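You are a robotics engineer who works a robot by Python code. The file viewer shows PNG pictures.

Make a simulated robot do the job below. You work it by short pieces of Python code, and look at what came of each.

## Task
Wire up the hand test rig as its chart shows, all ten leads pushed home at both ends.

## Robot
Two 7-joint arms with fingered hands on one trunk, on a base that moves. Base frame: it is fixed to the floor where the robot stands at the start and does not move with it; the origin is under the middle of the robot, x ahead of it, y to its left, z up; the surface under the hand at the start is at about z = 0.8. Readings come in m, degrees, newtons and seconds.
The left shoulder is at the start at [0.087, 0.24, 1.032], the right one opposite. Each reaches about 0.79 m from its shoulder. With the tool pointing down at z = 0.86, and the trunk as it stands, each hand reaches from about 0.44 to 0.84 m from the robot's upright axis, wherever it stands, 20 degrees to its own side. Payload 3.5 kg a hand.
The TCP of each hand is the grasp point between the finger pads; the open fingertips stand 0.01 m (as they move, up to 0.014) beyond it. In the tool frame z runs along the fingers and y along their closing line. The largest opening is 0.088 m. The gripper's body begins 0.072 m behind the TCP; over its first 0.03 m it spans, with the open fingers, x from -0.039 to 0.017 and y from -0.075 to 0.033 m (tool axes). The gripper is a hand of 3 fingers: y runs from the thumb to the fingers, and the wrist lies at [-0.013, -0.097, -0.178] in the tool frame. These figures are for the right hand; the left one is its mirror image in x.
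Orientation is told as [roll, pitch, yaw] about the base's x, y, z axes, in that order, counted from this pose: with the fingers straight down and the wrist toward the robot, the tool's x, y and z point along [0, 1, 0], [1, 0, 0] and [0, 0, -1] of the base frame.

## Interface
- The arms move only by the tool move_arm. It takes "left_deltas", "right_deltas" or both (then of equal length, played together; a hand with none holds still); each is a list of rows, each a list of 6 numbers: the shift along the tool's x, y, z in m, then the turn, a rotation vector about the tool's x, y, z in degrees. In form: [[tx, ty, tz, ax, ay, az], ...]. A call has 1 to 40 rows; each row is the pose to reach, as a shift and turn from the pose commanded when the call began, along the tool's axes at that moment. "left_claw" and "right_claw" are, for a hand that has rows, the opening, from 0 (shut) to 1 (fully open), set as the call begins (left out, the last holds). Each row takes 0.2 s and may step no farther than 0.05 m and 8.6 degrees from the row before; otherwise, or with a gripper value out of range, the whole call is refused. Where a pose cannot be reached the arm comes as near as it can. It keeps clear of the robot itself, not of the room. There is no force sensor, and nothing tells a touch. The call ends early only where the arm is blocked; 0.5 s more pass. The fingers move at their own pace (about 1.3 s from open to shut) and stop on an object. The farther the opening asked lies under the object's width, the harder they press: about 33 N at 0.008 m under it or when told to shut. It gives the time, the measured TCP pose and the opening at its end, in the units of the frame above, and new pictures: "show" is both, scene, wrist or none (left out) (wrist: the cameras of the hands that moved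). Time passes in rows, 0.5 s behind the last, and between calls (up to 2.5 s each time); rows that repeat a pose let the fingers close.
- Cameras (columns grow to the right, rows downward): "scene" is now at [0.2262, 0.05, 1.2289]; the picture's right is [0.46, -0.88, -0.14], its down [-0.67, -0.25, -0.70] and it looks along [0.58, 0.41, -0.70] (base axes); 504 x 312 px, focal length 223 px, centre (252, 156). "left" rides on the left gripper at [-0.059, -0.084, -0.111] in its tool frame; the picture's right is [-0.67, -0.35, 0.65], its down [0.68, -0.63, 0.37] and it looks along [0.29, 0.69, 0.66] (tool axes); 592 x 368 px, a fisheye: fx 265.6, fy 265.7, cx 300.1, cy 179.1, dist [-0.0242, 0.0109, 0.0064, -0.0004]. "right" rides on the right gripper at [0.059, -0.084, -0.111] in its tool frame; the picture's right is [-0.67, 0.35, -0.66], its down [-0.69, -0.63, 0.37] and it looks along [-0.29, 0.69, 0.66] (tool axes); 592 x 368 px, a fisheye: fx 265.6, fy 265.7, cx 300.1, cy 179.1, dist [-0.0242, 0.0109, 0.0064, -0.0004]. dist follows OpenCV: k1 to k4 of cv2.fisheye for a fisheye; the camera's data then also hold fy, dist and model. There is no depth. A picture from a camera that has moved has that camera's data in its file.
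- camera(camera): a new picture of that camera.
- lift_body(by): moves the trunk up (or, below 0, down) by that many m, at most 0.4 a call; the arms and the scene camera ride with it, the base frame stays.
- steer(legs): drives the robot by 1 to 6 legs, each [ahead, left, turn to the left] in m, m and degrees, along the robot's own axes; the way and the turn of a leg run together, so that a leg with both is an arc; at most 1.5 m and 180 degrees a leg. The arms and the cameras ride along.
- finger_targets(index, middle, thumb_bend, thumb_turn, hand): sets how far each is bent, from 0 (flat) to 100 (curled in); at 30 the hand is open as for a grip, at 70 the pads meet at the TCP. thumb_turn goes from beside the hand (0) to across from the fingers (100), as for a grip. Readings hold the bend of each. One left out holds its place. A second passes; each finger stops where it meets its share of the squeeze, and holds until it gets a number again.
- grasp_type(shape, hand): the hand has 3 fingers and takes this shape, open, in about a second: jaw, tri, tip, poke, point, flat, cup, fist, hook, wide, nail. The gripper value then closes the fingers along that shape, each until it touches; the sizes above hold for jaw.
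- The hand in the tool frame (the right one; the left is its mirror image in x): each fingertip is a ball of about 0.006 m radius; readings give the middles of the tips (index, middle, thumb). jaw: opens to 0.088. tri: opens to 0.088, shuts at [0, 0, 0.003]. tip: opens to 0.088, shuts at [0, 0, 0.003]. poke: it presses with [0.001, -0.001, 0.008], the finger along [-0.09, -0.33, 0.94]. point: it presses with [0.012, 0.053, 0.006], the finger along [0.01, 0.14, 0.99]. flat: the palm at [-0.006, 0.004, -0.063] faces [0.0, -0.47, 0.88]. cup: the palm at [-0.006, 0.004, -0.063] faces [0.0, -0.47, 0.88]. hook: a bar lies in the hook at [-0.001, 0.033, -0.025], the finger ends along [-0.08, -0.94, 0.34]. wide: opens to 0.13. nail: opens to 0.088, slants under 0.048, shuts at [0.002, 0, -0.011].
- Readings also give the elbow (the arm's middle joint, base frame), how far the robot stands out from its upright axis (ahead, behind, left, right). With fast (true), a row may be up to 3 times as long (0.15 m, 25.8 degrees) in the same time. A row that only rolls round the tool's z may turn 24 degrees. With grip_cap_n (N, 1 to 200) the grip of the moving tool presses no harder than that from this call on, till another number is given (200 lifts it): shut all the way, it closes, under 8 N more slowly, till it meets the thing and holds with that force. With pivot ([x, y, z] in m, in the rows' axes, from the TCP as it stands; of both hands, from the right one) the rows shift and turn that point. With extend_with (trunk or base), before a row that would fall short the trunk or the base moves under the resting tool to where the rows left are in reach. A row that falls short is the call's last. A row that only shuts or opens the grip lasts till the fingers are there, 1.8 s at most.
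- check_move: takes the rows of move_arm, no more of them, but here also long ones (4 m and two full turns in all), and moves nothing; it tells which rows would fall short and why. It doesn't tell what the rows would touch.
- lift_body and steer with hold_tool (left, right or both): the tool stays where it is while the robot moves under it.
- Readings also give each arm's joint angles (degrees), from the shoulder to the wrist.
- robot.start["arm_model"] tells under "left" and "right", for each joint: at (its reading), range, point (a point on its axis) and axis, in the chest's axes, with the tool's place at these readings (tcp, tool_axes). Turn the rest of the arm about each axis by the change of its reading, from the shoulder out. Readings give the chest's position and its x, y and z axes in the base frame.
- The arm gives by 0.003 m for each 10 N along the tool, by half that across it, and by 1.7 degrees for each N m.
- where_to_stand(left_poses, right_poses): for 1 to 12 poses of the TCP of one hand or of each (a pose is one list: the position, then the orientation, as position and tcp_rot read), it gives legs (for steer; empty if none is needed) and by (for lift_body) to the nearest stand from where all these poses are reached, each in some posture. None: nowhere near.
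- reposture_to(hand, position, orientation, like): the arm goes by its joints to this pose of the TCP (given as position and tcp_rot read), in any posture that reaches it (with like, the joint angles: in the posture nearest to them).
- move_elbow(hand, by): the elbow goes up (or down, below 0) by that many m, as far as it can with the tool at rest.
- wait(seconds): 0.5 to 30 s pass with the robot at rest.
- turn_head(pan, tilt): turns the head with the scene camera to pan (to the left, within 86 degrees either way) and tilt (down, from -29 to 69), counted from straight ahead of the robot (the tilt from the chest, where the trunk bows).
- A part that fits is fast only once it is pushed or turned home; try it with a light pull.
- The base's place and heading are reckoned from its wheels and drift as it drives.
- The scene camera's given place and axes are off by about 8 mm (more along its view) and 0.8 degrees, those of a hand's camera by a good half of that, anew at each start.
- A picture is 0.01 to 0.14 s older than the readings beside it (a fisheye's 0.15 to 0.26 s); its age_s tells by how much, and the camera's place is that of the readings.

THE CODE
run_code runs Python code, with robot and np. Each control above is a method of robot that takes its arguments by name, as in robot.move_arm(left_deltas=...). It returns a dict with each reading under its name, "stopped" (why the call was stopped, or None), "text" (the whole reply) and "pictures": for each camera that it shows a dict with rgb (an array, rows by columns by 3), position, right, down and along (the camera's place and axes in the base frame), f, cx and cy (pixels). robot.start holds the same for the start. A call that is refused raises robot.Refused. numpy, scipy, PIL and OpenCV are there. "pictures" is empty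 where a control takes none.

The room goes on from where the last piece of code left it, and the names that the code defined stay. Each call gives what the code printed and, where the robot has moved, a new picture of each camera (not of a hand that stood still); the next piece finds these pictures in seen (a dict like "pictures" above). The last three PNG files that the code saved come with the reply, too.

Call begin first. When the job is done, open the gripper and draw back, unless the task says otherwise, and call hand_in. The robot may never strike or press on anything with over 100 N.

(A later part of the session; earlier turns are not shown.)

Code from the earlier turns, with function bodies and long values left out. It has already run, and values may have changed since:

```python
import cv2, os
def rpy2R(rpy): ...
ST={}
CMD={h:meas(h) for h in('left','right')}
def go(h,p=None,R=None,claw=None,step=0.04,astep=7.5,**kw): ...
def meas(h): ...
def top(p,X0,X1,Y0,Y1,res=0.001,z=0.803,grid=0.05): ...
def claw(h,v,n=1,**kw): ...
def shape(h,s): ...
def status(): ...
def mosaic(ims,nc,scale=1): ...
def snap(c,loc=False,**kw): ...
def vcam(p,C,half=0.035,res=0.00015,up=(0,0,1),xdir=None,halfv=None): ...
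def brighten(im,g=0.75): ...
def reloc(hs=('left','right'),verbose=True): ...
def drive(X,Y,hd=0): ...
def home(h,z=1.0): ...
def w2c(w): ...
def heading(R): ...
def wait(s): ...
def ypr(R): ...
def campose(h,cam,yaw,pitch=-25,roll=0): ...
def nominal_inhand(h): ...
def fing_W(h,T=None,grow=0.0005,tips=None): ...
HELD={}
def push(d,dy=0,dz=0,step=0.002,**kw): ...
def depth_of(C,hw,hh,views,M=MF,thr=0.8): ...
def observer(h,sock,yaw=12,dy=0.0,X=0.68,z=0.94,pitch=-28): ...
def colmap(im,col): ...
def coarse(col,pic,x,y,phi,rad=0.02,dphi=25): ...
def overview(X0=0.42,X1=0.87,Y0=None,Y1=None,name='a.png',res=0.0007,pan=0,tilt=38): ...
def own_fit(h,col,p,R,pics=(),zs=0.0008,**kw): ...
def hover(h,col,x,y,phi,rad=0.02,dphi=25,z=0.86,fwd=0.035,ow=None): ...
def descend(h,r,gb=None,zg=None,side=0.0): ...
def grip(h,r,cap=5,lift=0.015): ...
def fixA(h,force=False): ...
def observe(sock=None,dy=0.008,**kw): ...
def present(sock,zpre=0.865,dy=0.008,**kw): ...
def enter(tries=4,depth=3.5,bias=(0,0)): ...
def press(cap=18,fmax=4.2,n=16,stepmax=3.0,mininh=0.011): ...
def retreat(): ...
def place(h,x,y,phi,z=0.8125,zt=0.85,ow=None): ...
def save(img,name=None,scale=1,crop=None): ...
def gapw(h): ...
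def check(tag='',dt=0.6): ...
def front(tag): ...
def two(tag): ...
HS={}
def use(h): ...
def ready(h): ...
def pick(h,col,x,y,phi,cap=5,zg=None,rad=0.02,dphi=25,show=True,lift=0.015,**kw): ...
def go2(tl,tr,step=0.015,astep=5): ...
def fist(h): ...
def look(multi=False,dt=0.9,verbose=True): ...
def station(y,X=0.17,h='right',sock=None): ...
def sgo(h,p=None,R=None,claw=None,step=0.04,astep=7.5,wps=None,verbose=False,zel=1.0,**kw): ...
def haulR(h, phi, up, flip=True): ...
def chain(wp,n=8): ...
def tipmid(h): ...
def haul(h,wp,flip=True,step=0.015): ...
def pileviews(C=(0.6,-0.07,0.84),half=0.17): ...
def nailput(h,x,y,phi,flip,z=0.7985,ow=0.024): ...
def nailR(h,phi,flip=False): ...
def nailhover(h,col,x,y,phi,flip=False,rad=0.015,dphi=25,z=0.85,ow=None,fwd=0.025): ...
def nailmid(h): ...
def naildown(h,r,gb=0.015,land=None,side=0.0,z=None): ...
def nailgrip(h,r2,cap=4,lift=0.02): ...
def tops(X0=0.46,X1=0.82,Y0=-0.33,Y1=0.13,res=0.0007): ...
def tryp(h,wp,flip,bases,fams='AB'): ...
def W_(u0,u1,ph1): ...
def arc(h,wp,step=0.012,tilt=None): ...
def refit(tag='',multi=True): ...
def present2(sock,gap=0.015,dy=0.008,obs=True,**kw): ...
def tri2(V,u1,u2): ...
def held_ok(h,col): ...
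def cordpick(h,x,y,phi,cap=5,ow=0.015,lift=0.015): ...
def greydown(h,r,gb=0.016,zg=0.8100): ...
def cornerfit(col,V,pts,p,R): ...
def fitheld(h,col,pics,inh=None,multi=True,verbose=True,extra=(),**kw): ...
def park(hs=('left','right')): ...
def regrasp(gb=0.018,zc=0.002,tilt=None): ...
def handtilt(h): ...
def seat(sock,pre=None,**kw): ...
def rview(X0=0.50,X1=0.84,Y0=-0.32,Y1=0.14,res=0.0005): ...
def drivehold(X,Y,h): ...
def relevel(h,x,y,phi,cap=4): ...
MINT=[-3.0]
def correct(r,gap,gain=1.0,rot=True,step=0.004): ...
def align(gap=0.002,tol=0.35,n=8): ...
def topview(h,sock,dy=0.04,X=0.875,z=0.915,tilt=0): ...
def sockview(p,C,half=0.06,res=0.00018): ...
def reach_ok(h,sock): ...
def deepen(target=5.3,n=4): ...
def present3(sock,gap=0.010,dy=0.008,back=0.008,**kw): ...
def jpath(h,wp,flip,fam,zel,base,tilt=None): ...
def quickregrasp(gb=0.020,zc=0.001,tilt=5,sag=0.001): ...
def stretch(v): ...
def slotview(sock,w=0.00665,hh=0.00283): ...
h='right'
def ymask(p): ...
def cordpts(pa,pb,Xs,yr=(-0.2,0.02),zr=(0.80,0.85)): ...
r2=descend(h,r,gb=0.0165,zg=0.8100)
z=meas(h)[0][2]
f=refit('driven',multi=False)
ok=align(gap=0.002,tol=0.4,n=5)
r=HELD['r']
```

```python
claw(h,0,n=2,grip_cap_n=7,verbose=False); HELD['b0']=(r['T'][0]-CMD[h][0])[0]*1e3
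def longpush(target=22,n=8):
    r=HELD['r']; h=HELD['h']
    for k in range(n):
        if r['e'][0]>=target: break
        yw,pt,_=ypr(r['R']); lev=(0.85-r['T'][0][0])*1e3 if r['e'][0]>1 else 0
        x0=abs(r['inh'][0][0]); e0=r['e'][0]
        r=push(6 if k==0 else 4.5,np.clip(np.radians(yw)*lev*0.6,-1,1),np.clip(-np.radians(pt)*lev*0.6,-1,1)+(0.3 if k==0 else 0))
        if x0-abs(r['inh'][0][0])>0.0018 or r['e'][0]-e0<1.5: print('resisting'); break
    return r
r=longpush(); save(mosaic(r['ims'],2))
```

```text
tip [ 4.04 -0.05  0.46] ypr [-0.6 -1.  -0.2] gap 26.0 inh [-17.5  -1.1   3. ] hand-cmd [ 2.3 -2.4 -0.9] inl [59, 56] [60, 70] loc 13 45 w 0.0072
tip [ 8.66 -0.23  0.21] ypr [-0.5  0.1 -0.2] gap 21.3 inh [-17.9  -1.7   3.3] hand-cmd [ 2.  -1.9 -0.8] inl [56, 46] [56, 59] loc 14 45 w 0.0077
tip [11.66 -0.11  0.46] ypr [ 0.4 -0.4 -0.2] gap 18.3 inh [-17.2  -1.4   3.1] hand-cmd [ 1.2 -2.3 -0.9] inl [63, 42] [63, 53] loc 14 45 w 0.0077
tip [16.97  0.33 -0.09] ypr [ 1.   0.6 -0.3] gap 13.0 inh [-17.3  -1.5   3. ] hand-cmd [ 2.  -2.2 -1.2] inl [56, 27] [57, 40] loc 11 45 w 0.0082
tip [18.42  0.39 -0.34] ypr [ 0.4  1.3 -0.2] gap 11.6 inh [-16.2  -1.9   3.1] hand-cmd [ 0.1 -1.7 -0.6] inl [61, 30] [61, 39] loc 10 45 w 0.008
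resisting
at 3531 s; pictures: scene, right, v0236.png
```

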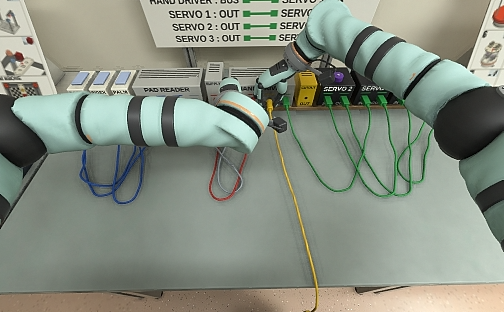

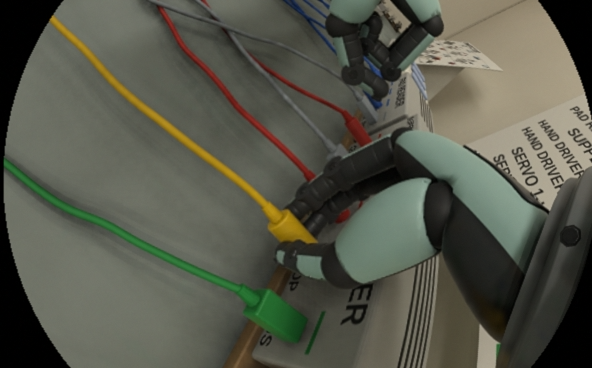

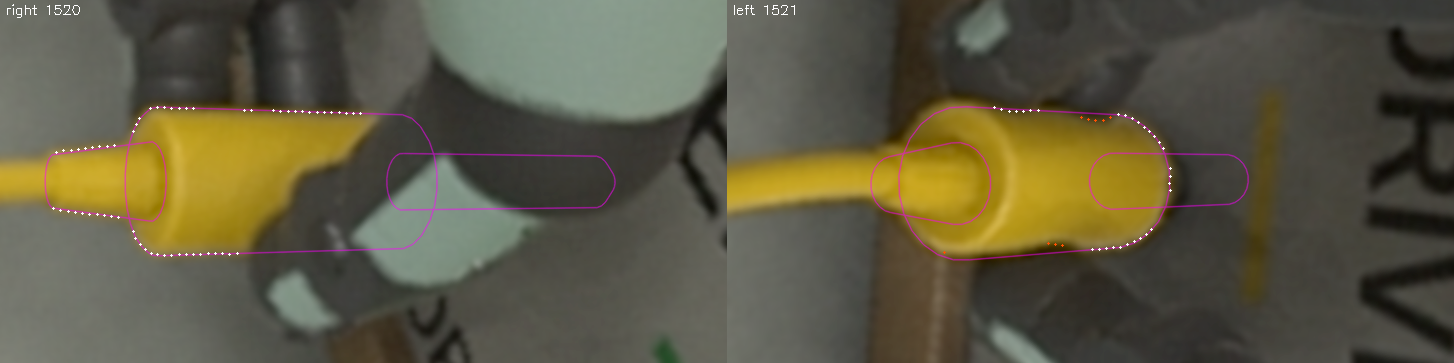

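```python
r=push(0,-0.6,0)
g=press(cap=17,fmax=4.6); print('gap',g)
save(mosaic(HELD['r']['ims'],2))
```

```text
tip [18.41  0.49 -0.57] ypr [ 0.6  1.6 -0.2] gap 11.6 inh [-16.1  -1.9   3.2] hand-cmd [ 0.1 -1.1 -0.6] inl [59, 26] [59, 36] loc 10 45 w 0.008
tip [18.51  0.5  -0.56] ypr [ 1.3  1.5 -0.2] gap 11.5 inh [-15.8  -1.9   3.1] hand-cmd [ 0.5 -1.4 -0.8] inl [63, 22] [63, 36] loc 10 45 w 0.0065
tip [22.65 -0.09  0.26] ypr [-0.3 -0.  -0.2] gap 7.3 inh [-15.3  -1.8   3. ] hand-cmd [-0.3 -1.6 -0.4] inl [59, 27] [59, 40] loc 12 46 w 0.0065
tip [25.3  -0.19  0.45] ypr [-0.2 -0.4 -0.2] gap 4.7 inh [-15.2  -1.7   2.8] hand-cmd [-0.6 -1.7 -0.6] inl [58, 34] [60, 50] loc 12 46 w 0.0065
tip [28.67 -0.09  0.37] ypr [-0.  -0.6 -0.2] gap 1.3 inh [-15.1  -1.7   2.7] hand-cmd [-0.  -1.7 -1.1] inl [59, 32] [60, 44] loc 10 46 w 0.0064
tip [29.93 -0.13  0.11] ypr [ 0.1  0.2 -0.2] gap 0.1 inh [-13.9  -1.7   2.9] hand-cmd [-0.6 -1.8 -0.6] inl [61, 33] [61, 48] loc 10 45 w 0.0064
tip [29.94 -0.2   0.17] ypr [-0.1  0.1 -0.2] gap 0.1 inh [-13.4  -1.7   3. ] hand-cmd [-1.5 -1.7 -0.5] inl [63, 33] [63, 47] loc 10 46 w 0.0063
tip [29.93 -0.32  0.25] ypr [-0.4 -0.1 -0.2] gap 0.1 inh [-11.4  -1.8   2.9] hand-cmd [-0.7 -1.6 -0.5] inl [63, 31] [63, 46] loc 9 45 w 0.0064
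tip [29.98 -0.34  0.24] ypr [-0.5 -0.2 -0.3] gap 0.0 inh [-11.4  -1.7   2.9] hand-cmd [-2.1 -1.6 -0.6] inl [62, 36] [63, 53] loc 9 47 w 0.0067
bottomed, gap 0.02 defl 4.3
tip [30.1  -0.05  0.23] ypr [ 0.2 -0.5 -0.2] gap -0.1 inh [-12.   -0.    2.7] hand-cmd [ 1.  -3.4 -0.9] inl [71, 60] [78, 60] loc 9 44 w 0.0216
gap -0.10494989937781529
at 3554 s; pictures: scene, right, v0237.png
```

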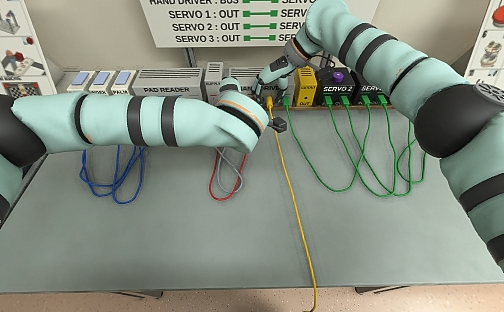

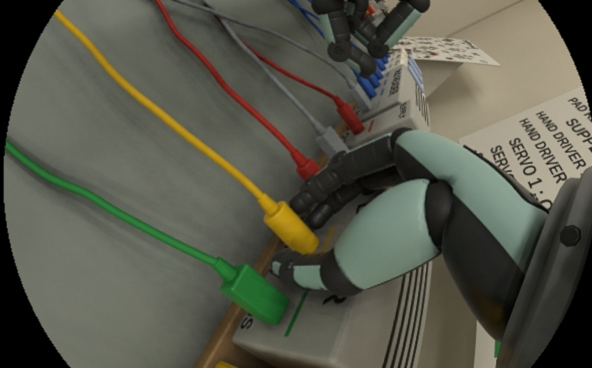

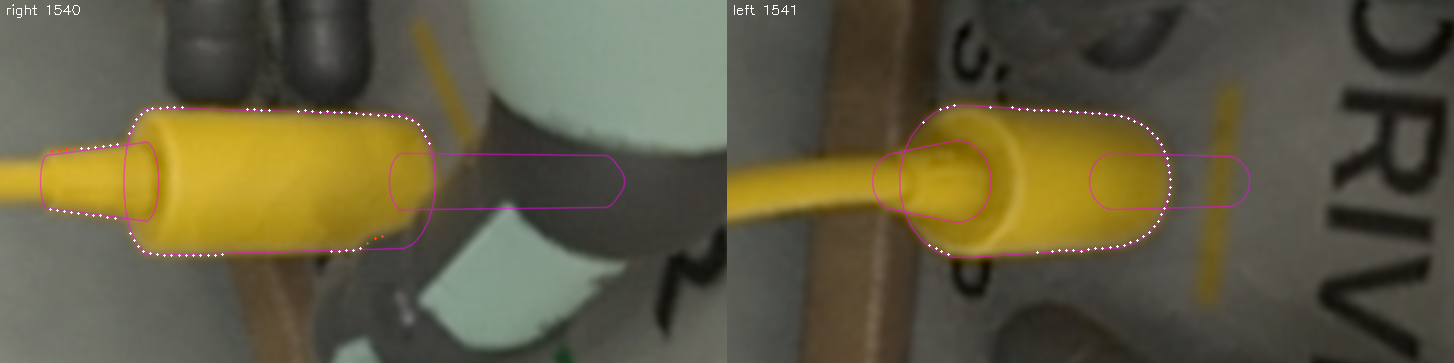

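```python
f=retreat(); HELD.clear(); HS.clear(); park()
drive(-0.01,0.08,0); sgo('left',[0.60,0.10,0.93],rpy2R([0,-22,0])); reloc(('left',))
sgo('left',[0.56,0.06,0.90],nailR('left',12)); wait(0.8); b=snap('left')
shape('left','nail'); sgo('left',[0.55,-0.075,0.85],nailR('left',12),claw=w2c(0.026)); wait(0.9); b2=snap('left')
P=cordpts(b,b2,np.arange(0.44,0.58,0.015),zr=(0.802,0.85)); print(P)
save(brighten(top(b,0.38,0.70,-0.25,0.12,res=0.0005,z=0.803)))
```

```text
SEATED dSTOP [-0.24 -0.18  0.08] [ 0.2  0.1 -0.2] [56, 73] [57, 73]
loc left 1544 n 57 / 57 face 14 med 0.03 d mm [-1.8 -0.6  0.3] deg [ 0.04 -0.   -0.1 ] sd [0.1  0.28 0.32]
reloc: base [-0.0115  0.0791 -0.4752] -> [-0.0132  0.0794 -0.5788]
[[ 0.44   -0.079   0.8095]
 [ 0.455  -0.0765  0.8145]
 [ 0.47   -0.074   0.8175]
 [ 0.485  -0.0725  0.8185]
 [ 0.5    -0.069   0.823 ]
 [ 0.515  -0.067   0.8255]
 [ 0.53   -0.065   0.8275]
 [ 0.545  -0.063   0.8305]
 [ 0.56   -0.068   0.82  ]
 [ 0.575  -0.2     0.802 ]]
at 3587 s; pictures: scene, right, left, v0238.png
```

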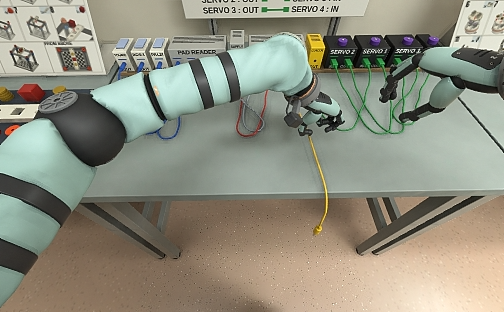

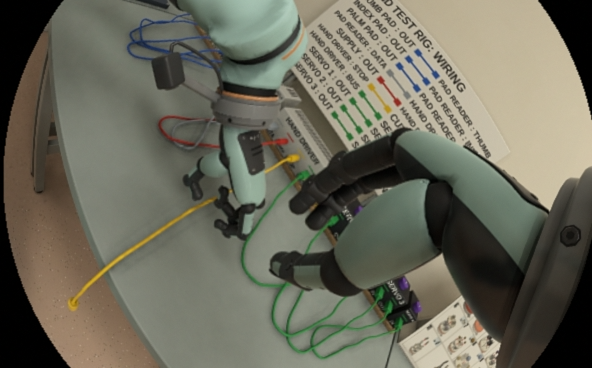

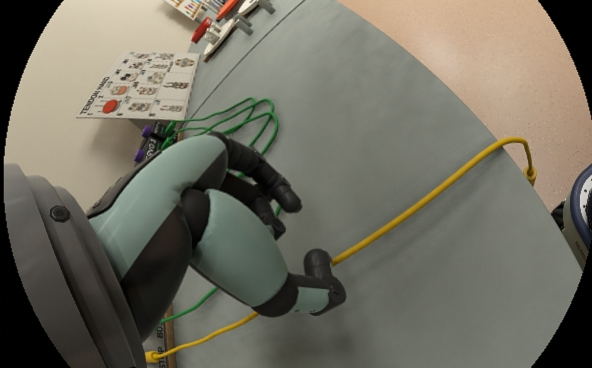

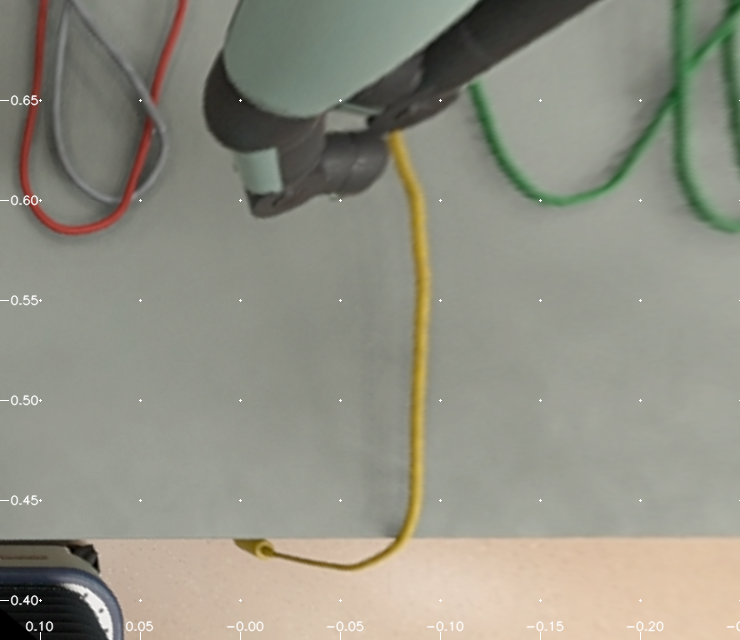

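```python
R=nailR('left',9); g=np.array([0.488,-0.072,0.8075])-R@nailmid('left')
sgo('left',g+[0,0,0.035],R,step=0.015); wait(0.5); off=meas('left')[0]-CMD['left'][0]; g=g-0.7*off
go('left',g,None,step=0.007,verbose=False); wait(0.7); c0=snap('left'); print(meas('left')[0])
claw('left',0,n=7,grip_cap_n=7,verbose=False); wait(0.8); c1=snap('left'); print(ST['left_gripper_width'],ST['left_fingertips'])
save(mosaic([brighten(vcam(c,c['tcp']['left'][0]+[0,0,0.011],0.05,0.00018)['rgb']) for c in (c0,c1)],2))
```

```text
[ 0.4895 -0.0731  0.808 ]
0.0001 [[-0.0027, 0.0033, -0.0101], [0.0068, -0.0012, -0.0493], [-0.0018, -0.009, -0.0105]]
at 3597 s; pictures: scene, left, v0239.png
```

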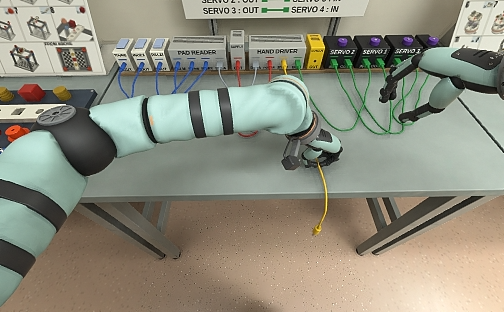

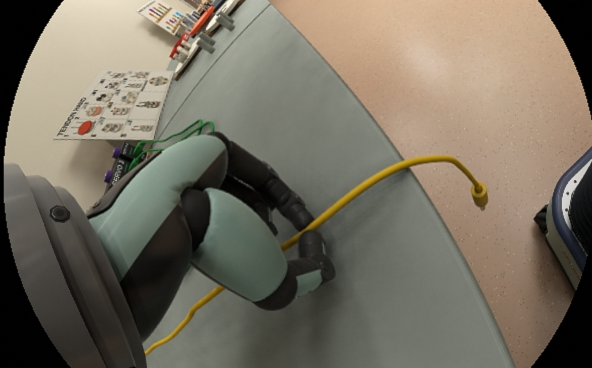

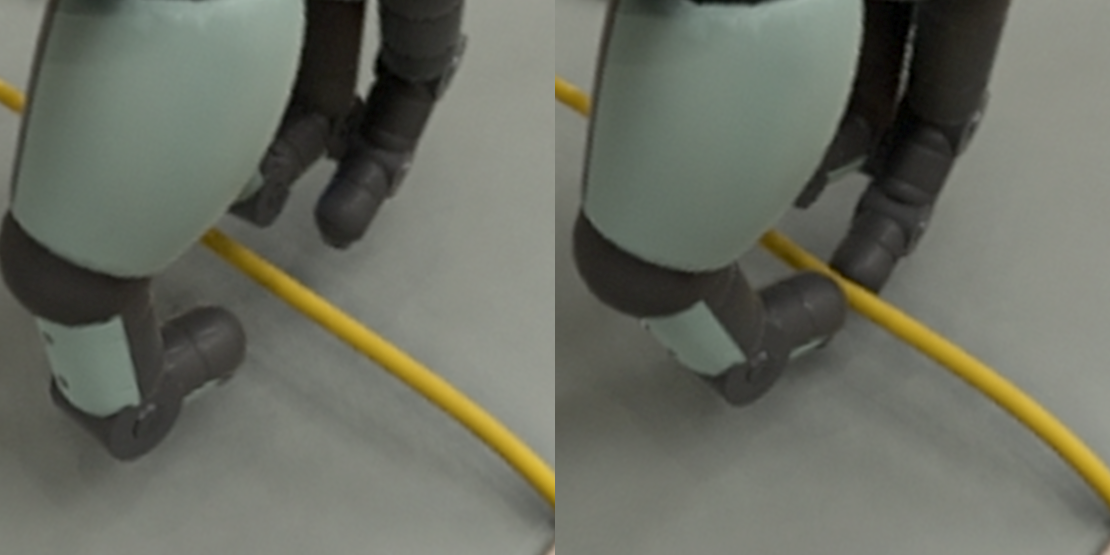

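```python
haul('left',[(0.50,-0.068,0.825,9,0),(0.56,-0.03,0.84,15,0)],flip=False,step=0.007); c0=snap('left')
save(c0['rgb']); print(ST['left_gripper_width'])
```

```text
w 0.0001 [[-0.0027, 0.0033, -0.0101], [0.0068, -0.0012, -0.0493], [-0.0018, -0.009, -0.0105]] [111.2, 29.6, -91.3, 75.2, 121.5, -46.2, -0.2]
0.0001
at 3602 s; pictures: scene, left, v0240.png
```

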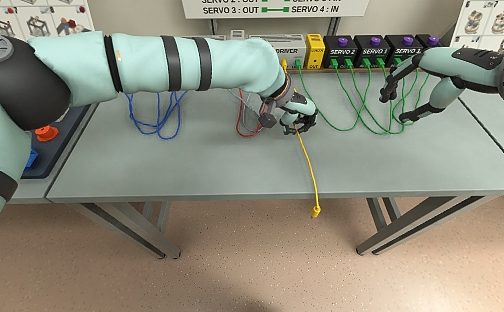

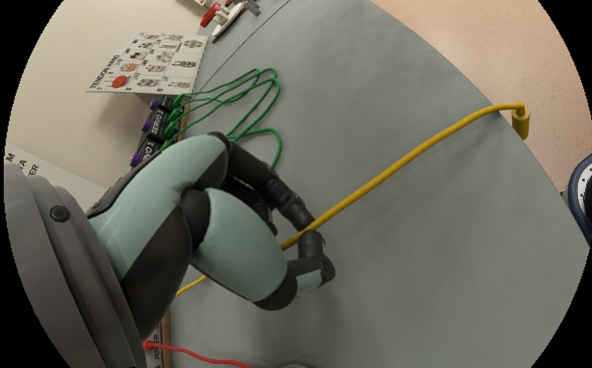

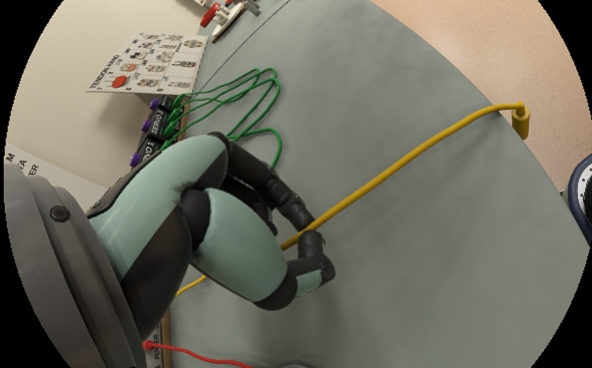

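```python
haul('left',[(0.57,-0.02,0.89,18,20),(0.615,0.015,0.91,22,25)],flip=False,step=0.007); c0=snap('left')
haul('left',[(0.66,0.07,0.88,28,15)],flip=False,step=0.007); c1=snap('left')
save(mosaic([c0['rgb'],c1['rgb']],2)); print(ST['left_gripper_width'])
```

```text
w 0.0001 [[-0.0027, 0.0033, -0.0101], [0.0068, -0.0012, -0.0493], [-0.0018, -0.009, -0.0105]] [127.4, 35.1, -105.4, 85.4, 92.6, -39.4, 24.5]
w 0.0001 [[-0.0027, 0.0033, -0.0101], [0.0068, -0.0012, -0.0493], [-0.0018, -0.009, -0.0105]] [117.1, 38.8, -99.7, 74.3, 109.4, -42.2, 6.7]
0.0001
at 3611 s; pictures: scene, left, v0241.png
```

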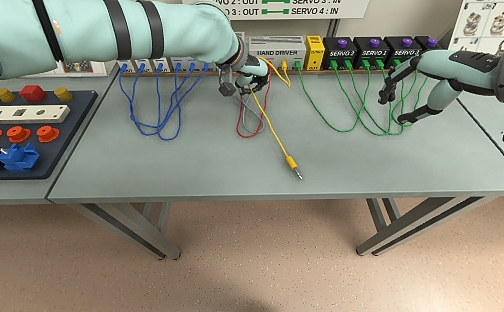

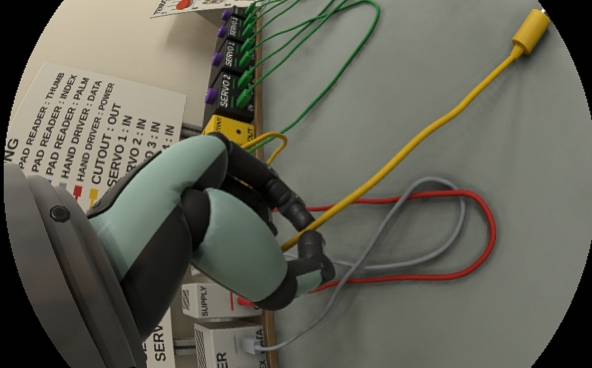

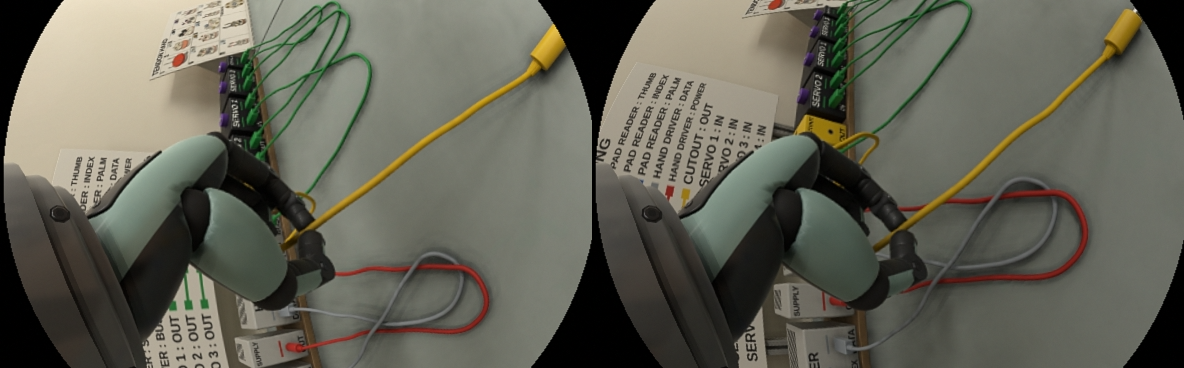

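```python
import inspect
status()
```

```text
left [0.659  0.072  0.8793] [ 14.9   0.4 -62.2] cmderr [-1.   2.  -0.7] w 0.0001 nail q [117.1, 38.8, -99.7, 74.3, 109.4, -42.2, 6.7] elb [0.398 0.356 1.126]
right [ 0.468  -0.1392  0.9992] [  0.2 -14.9  25.3] cmderr [ 1.  -1.9 -0.3] w 0.0221 tri q [97.6, 105.3, -63.0, 138.0, 93.9, -54.8, 60.1] elb [ 0.163 -0.437  1.139]
base [-0.0132  0.0794 -0.5788] chest [0.0478 0.0811 1.0434] t 3611.5
at 3611 s; pictures: none, as the robot has not moved
```

```python
print(ST['head pan, tilt'])
s=snap('scene')
save(brighten(top(s,0.40,0.88,-0.30,0.25,0.0007)),'a.png')
save(cv2.resize(s['rgb'],None,fx=2,fy=2,interpolation=cv2.INTER_CUBIC),'b.png')
```

```text
[0.0, 38.0]
at 3611 s; pictures: v0242.png, v0243.png
```

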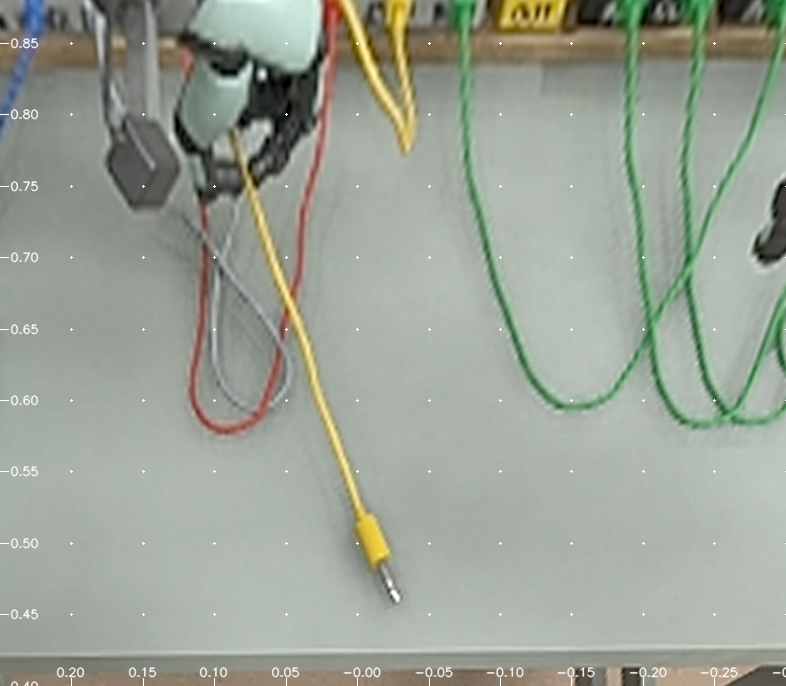

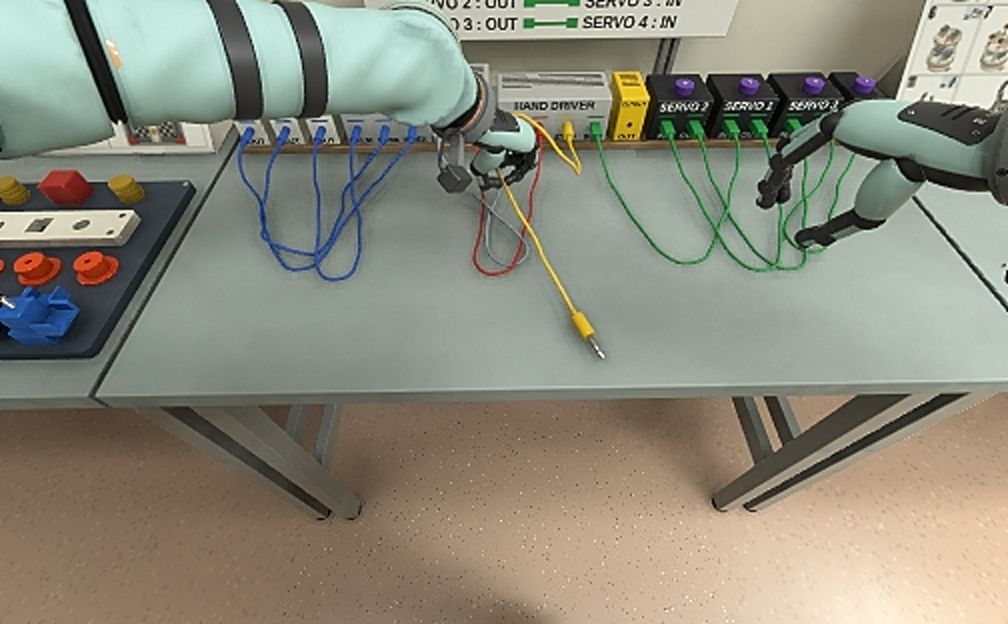

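```python
a=snap('right'); b=snap('left'); save(np.vstack([brighten(a['rgb']),brighten(b['rgb'])]),'a.png')
```

```text
at 3611 s; pictures: v0244.png
```

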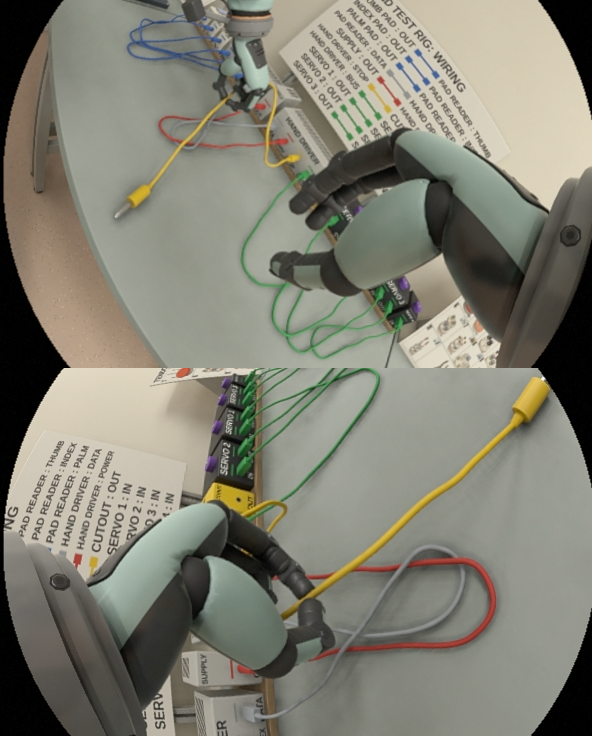

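```python
for (x,y,ph) in [(0.505,-0.01,-157),(0.515,0.02,-135),(0.53,0.03,-120)]:
    print(x,y,ph)
    wp=[(x,y,0.81,ph,0),(x,y,0.85,ph,0),(0.58,-0.06,0.86,-90,0),(0.68,-0.12,0.86,-30,0),(0.72,-0.124,0.85,0,0)]
    tryp('right',wp,False,[(-0.013,0.079),(-0.013,0.2),(-0.1,0.2),(0.05,0.3)],'A')
```

```text
0.505 -0.01 -157
right flip False (-0.013, 0.079) [('A', 1.02, 0.219, 1), ('A', 1.1, 0.219, 1)]
right flip False (-0.013, 0.2) [('A', 1.02, 0.222, 1)]
right flip False (-0.1, 0.2) [('A', 1.1, 0.146, 2), ('A', 1.18, 0.147, 2)]
right flip False (0.05, 0.3) [('A', 1.02, 0.203, 1)]
0.515 0.02 -135
right flip False (-0.013, 0.079) [('A', 1.18, 0.04, 1)]
right flip False (-0.013, 0.2) [('A', 1.1, 0.065, 2), ('A', 1.18, 0.065, 1)]
right flip False (-0.1, 0.2) [('A', 1.02, 0.133, 20), ('A', 1.1, 0.147, 2), ('A', 1.18, 0.147, 2)]
right flip False (0.05, 0.3) [('A', 1.02, 0.044, 5), ('A', 1.1, 0.044, 1), ('A', 1.18, 0.044, 1)]
0.53 0.03 -120
right flip False (-0.013, 0.079) [('A', 1.02, 0.035, 1), ('A', 1.1, 0.038, 2), ('A', 1.18, 0.04, 1)]
right flip False (-0.013, 0.2) [('A', 1.02, 0.056, 13), ('A', 1.1, 0.065, 2), ('A', 1.18, 0.065, 1)]
right flip False (-0.1, 0.2) [('A', 1.02, 0.13, 21), ('A', 1.1, 0.147, 2), ('A', 1.18, 0.147, 2)]
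right flip False (0.05, 0.3) [('A', 1.02, 0.038, 7), ('A', 1.1, 0.044, 1), ('A', 1.18, 0.044, 1)]
at 3611 s; pictures: none, as the robot has not moved
```

```python
for (x,y,ph) in [(0.505,-0.01,-157),(0.51,0.0,-145),(0.515,0.02,-135),(0.53,0.03,-120)]:
    print(x,y,ph)
    wp=[(x,y,0.81,ph,0),(x,y,0.85,ph,0),(0.56,-0.04,0.86,-90,0),(0.60,-0.08,0.86,-30,0),(0.62,-0.09,0.86,0,0)]
    tryp('right',wp,False,[(-0.013,0.079),(-0.013,0.2),(0.05,0.2),(0.05,0.3)],'A')
```

```text
0.505 -0.01 -157
right flip False (-0.013, 0.079) [('A', 1.02, 0.22, 1), ('A', 1.1, 0.22, 1)]
right flip False (-0.013, 0.2) [('A', 1.02, 0.215, 1)]
right flip False (0.05, 0.2) [('A', 1.02, 0.331, 1), ('A', 1.1, 0.331, 1)]
right flip False (0.05, 0.3) [('A', 1.02, 0.369, 1)]
0.51 0.0 -145
right flip False (-0.013, 0.079) [('A', 1.02, 0.22, 1)]
right flip False (-0.013, 0.2) [('A', 1.18, 0.0, 1)]
right flip False (0.05, 0.2) [('A', 1.02, 0.331, 1)]
right flip False (0.05, 0.3) [('A', 1.18, 0.0, 1)]
0.515 0.02 -135
right flip False (-0.013, 0.079) [('A', 1.18, 0.0, 4)]
right flip False (-0.013, 0.2) [('A', 1.1, 0.0, 3), ('A', 1.18, 0.0, 1)]
right flip False (0.05, 0.2) [('A', 1.02, 0.331, 1)]
right flip False (0.05, 0.3) [('A', 1.02, 0.0, 5), ('A', 1.1, 0.0, 1), ('A', 1.18, 0.0, 1)]
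0.53 0.03 -120
right flip False (-0.013, 0.079) [('A', 1.02, 0.0, 8), ('A', 1.1, 0.0, 12), ('A', 1.18, 0.0, 6)]
right flip False (-0.013, 0.2) [('A', 1.02, 0.0, 18), ('A', 1.1, 0.0, 5), ('A', 1.18, 0.0, 1)]
right flip False (0.05, 0.2) [('A', 1.02, 0.0, 6), ('A', 1.1, 0.0, 6), ('A', 1.18, 0.0, 1)]
right flip False (0.05, 0.3) [('A', 1.02, 0.0, 7), ('A', 1.1, 0.0, 1), ('A', 1.18, 0.0, 1)]
at 3611 s; pictures: none, as the robot has not moved
```

```python
p,R=meas('left'); print(np.abs(haulR('left',28,15,True)-R).max(), np.abs(haulR('left',28,15,False)-R).max())
fl=np.abs(haulR('left',28,15,True)-R).max()<0.1
haul('left',[(0.66,0.085,0.895,36,12),(0.66,0.10,0.895,48,10)],flip=fl,step=0.008)
s=snap('scene'); a=snap('right')
save(brighten(top(s,0.40,0.88,-0.30,0.25,0.0007)),'a.png'); save(brighten(a['rgb']),'b.png')
```

```text
1.7673343434672089 0.006981260297961634
w 0.0001 [[-0.0027, 0.0033, -0.0101], [0.0068, -0.0012, -0.0493], [-0.0018, -0.009, -0.0105]] [125.0, 40.9, -109.4, 78.1, 106.4, -42.8, 34.3]
at 3614 s; pictures: scene, left, v0245.png, v0246.png
```

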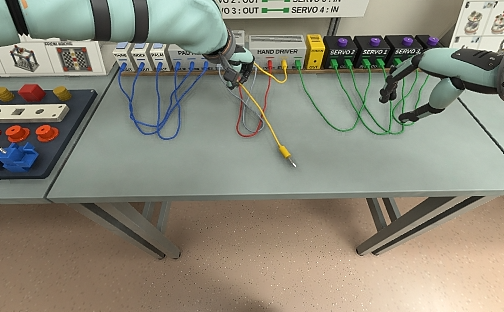

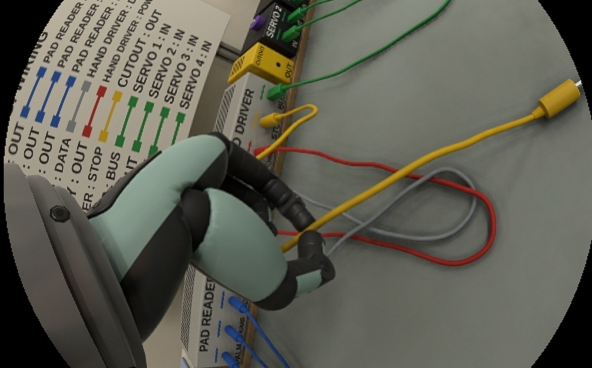

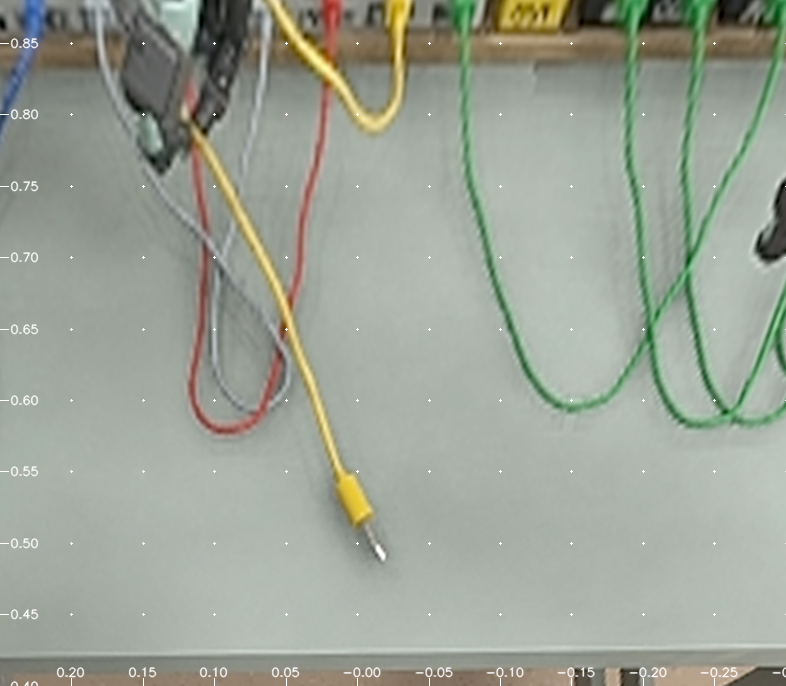

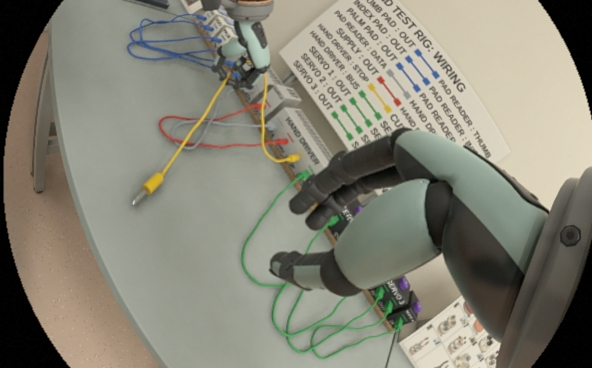

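```python
haul('left',[(0.665,0.08,0.92,50,2),(0.665,0.06,0.945,58,-5)],flip=False,step=0.008)
s=snap('scene'); a=snap('right')
save(brighten(top(s,0.40,0.88,-0.30,0.25,0.0007)),'a.png'); save(brighten(a['rgb']),'b.png')
```

```text
w 0.0001 [[-0.0027, 0.0033, -0.0101], [0.0068, -0.0012, -0.0493], [-0.0018, -0.009, -0.0105]] [125.1, 37.5, -102.2, 67.2, 122.9, -50.4, 37.6]
at 3617 s; pictures: scene, left, v0247.png, v0248.png
```

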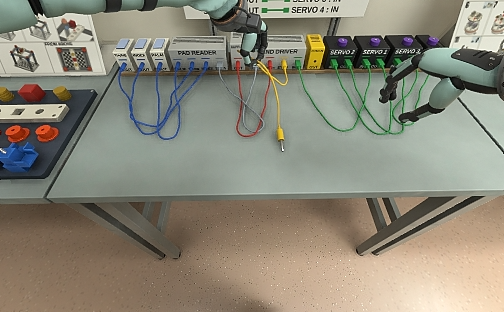

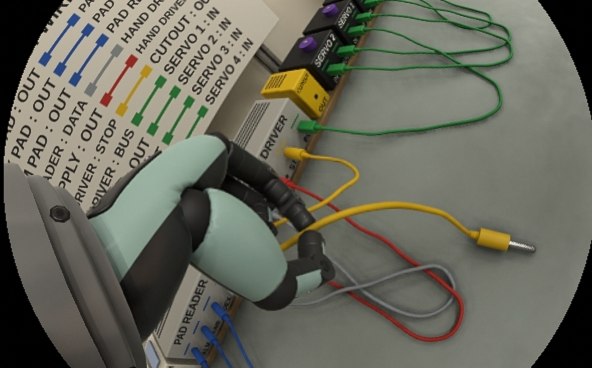

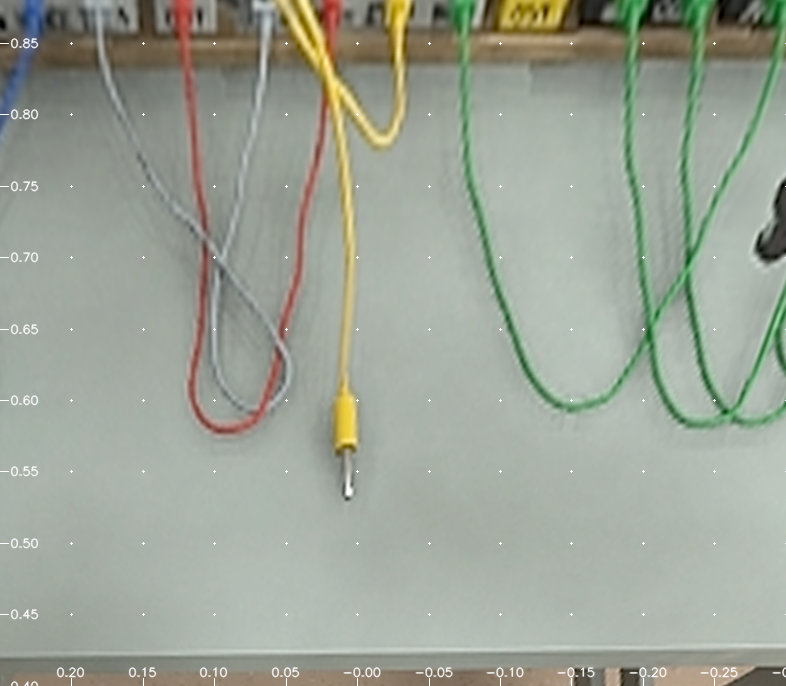

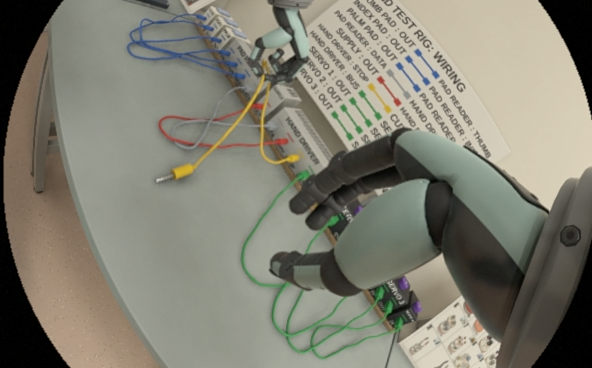

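```python
haul('left',[(0.665,0.04,0.985,60,-5),(0.65,-0.02,1.0,66,-5)],flip=False,step=0.008)
s=snap('scene'); a=snap('right')
save(brighten(top(s,0.40,0.88,-0.30,0.25,0.0007)),'a.png'); save(brighten(a['rgb']),'b.png')
```

```text
w 0.0001 [[-0.0027, 0.0033, -0.0101], [0.0068, -0.0012, -0.0493], [-0.0018, -0.009, -0.0105]] [132.6, 24.6, -104.2, 56.1, 127.6, -58.2, 52.0]
at 3622 s; pictures: scene, left, v0249.png, v0250.png
```

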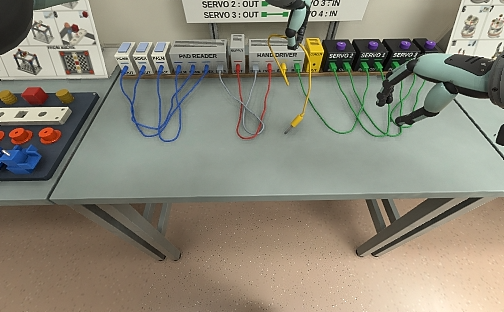

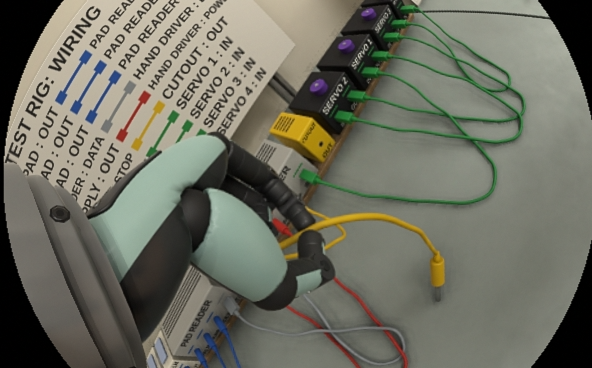

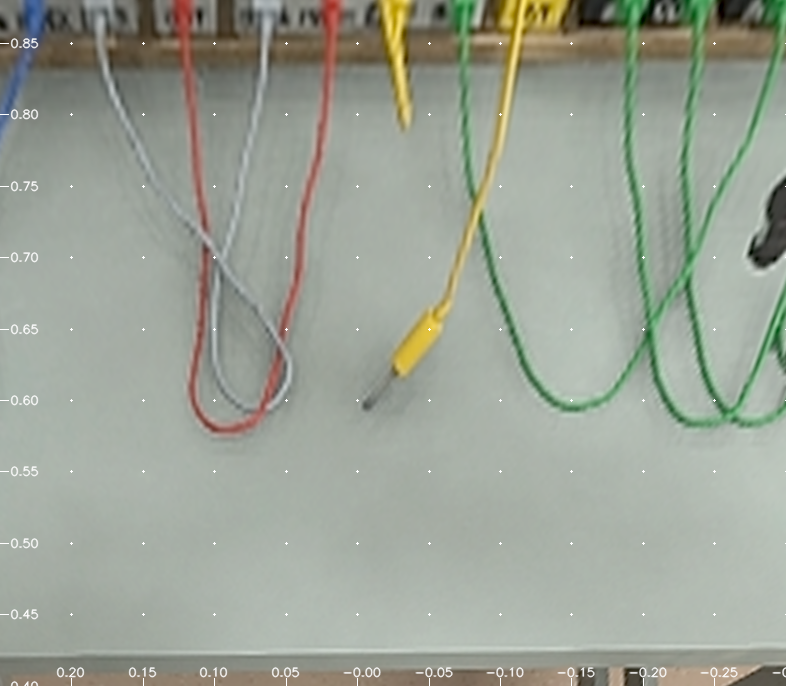

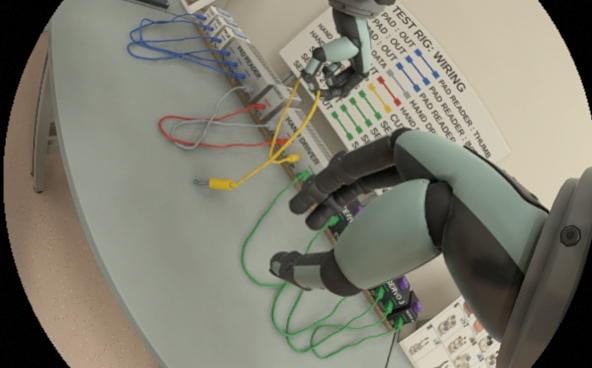

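```python
haul('left',[(0.675,-0.03,1.03,66,-5),(0.675,-0.045,1.035,66,-5)],flip=False,step=0.006); wait(1.5)
s=snap('scene'); a=snap('right')
save(brighten(top(s,0.40,0.88,-0.30,0.25,0.0007)),'a.png'); save(brighten(a['rgb']),'b.png')
```

```text
NOT REACHABLE left left hand would fall short: row 10 (row 10: the arm would meet the robot's body; short by 0.005 m and 0.0 degrees; no clear posture reaches the last pose from here; it does with the base 0.1 m ahead and 0.0 to the left; it does with the tool turned by [-2.0, -15.0, 1.0] degrees about the base axes; with extend_with the robot looks for a place from which the rows are in reach)
Traceback (most recent call last):
  File "code349", line 1, in <module>
    haul('left',[(0.675,-0.03,1.03,66,-5),(0.675,-0.045,1.035,66,-5)],flip=False,step=0.006); wait(1.5)
    ~~~~^^^^^^^^^^^^^^^^^^^^^^^^^^^^^^^^^^^^^^^^^^^^^^^^^^^^^^^^^^^^^^^^^^^^^^^^^^^^^^^^^^^^
  File "code124", line 4, in haul
    sgo(h,wps=[(np.array(w[:3]),haulR(h,w[3],w[4],flip)) for w in wp],step=step,astep=5)
    ~~~^^^^^^^^^^^^^^^^^^^^^^^^^^^^^^^^^^^^^^^^^^^^^^^^^^^^^^^^^^^^^^^^^^^^^^^^^^^^^^^^^
  File "code117", line 12, in sgo
    print('NOT REACHABLE',h,t.split('\n')[0]); raise RuntimeError('unreachable')
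                                               ^^^^^^^^^^^^^^^^^^^^^^^^^^^^^^^^^
RuntimeError: unreachable
at 3622 s; pictures: scene
```

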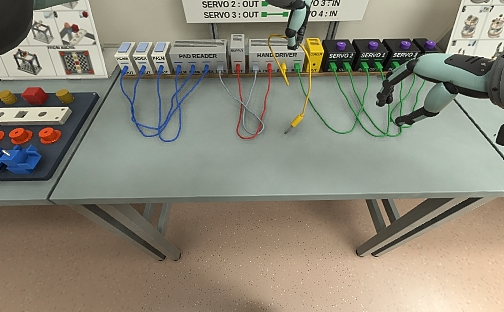

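```python
haul('left',[(0.67,-0.02,1.035,66,0)],flip=False,step=0.006); wait(1.5)
s=snap('scene'); a=snap('right')
save(brighten(top(s,0.40,0.88,-0.30,0.25,0.0007)),'a.png'); save(brighten(a['rgb']),'b.png')
```

```text
w 0.0001 [[-0.0027, 0.0033, -0.0101], [0.0068, -0.0012, -0.0493], [-0.0018, -0.009, -0.0105]] [132.9, 17.2, -100.8, 38.3, 131.7, -69.8, 45.1]
at 3626 s; pictures: scene, left, v0251.png, v0252.png
```

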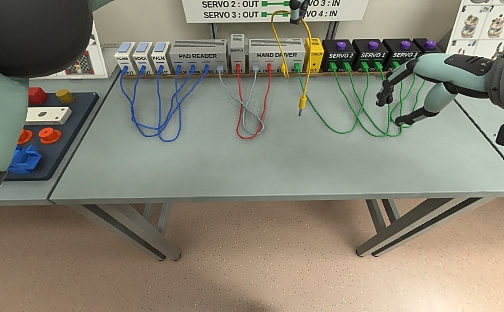

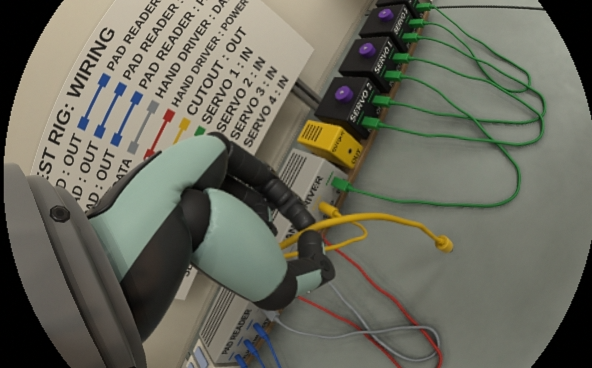

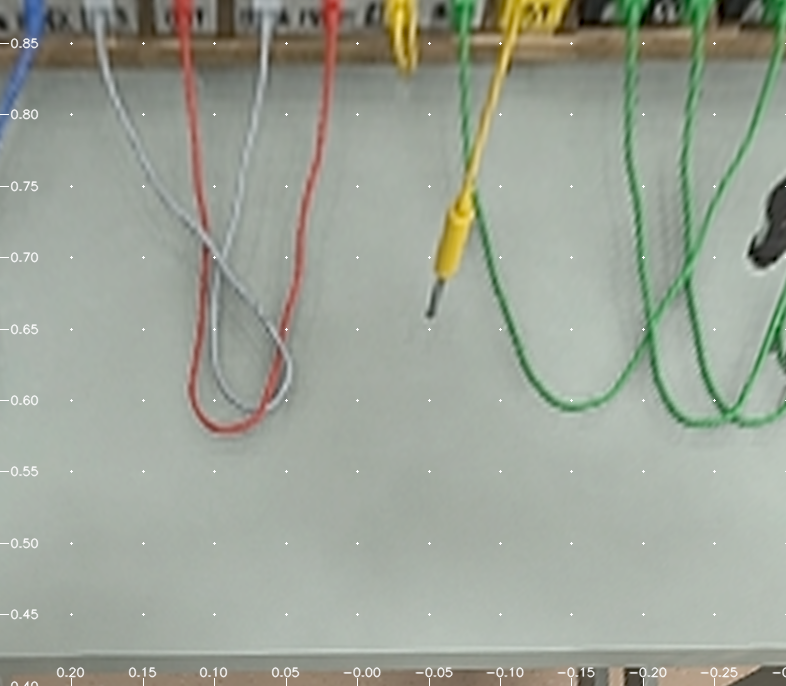

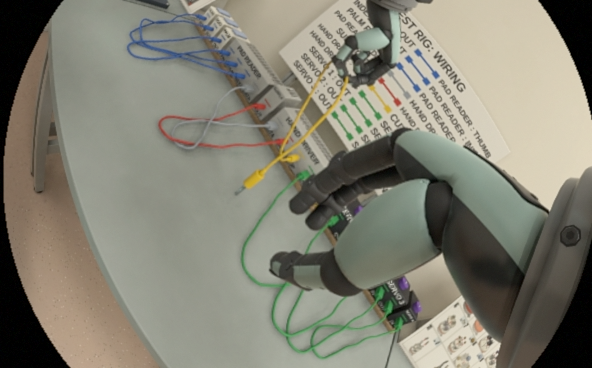

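```python
haul('left',[(0.655,-0.025,1.015,62,0),(0.645,0.02,0.985,58,2),(0.64,0.06,0.945,50,5)],flip=False,step=0.007); wait(0.5)
s=snap('scene'); a=snap('right')
save(brighten(top(s,0.40,0.88,-0.30,0.25,0.0007)),'a.png'); save(brighten(a['rgb']),'b.png')
```

```text
w 0.0001 [[-0.0027, 0.0033, -0.0101], [0.0068, -0.0012, -0.0493], [-0.0018, -0.009, -0.0105]] [128.1, 39.1, -104.7, 76.8, 114.1, -49.2, 38.0]
at 3632 s; pictures: scene, left, v0253.png, v0254.png
```

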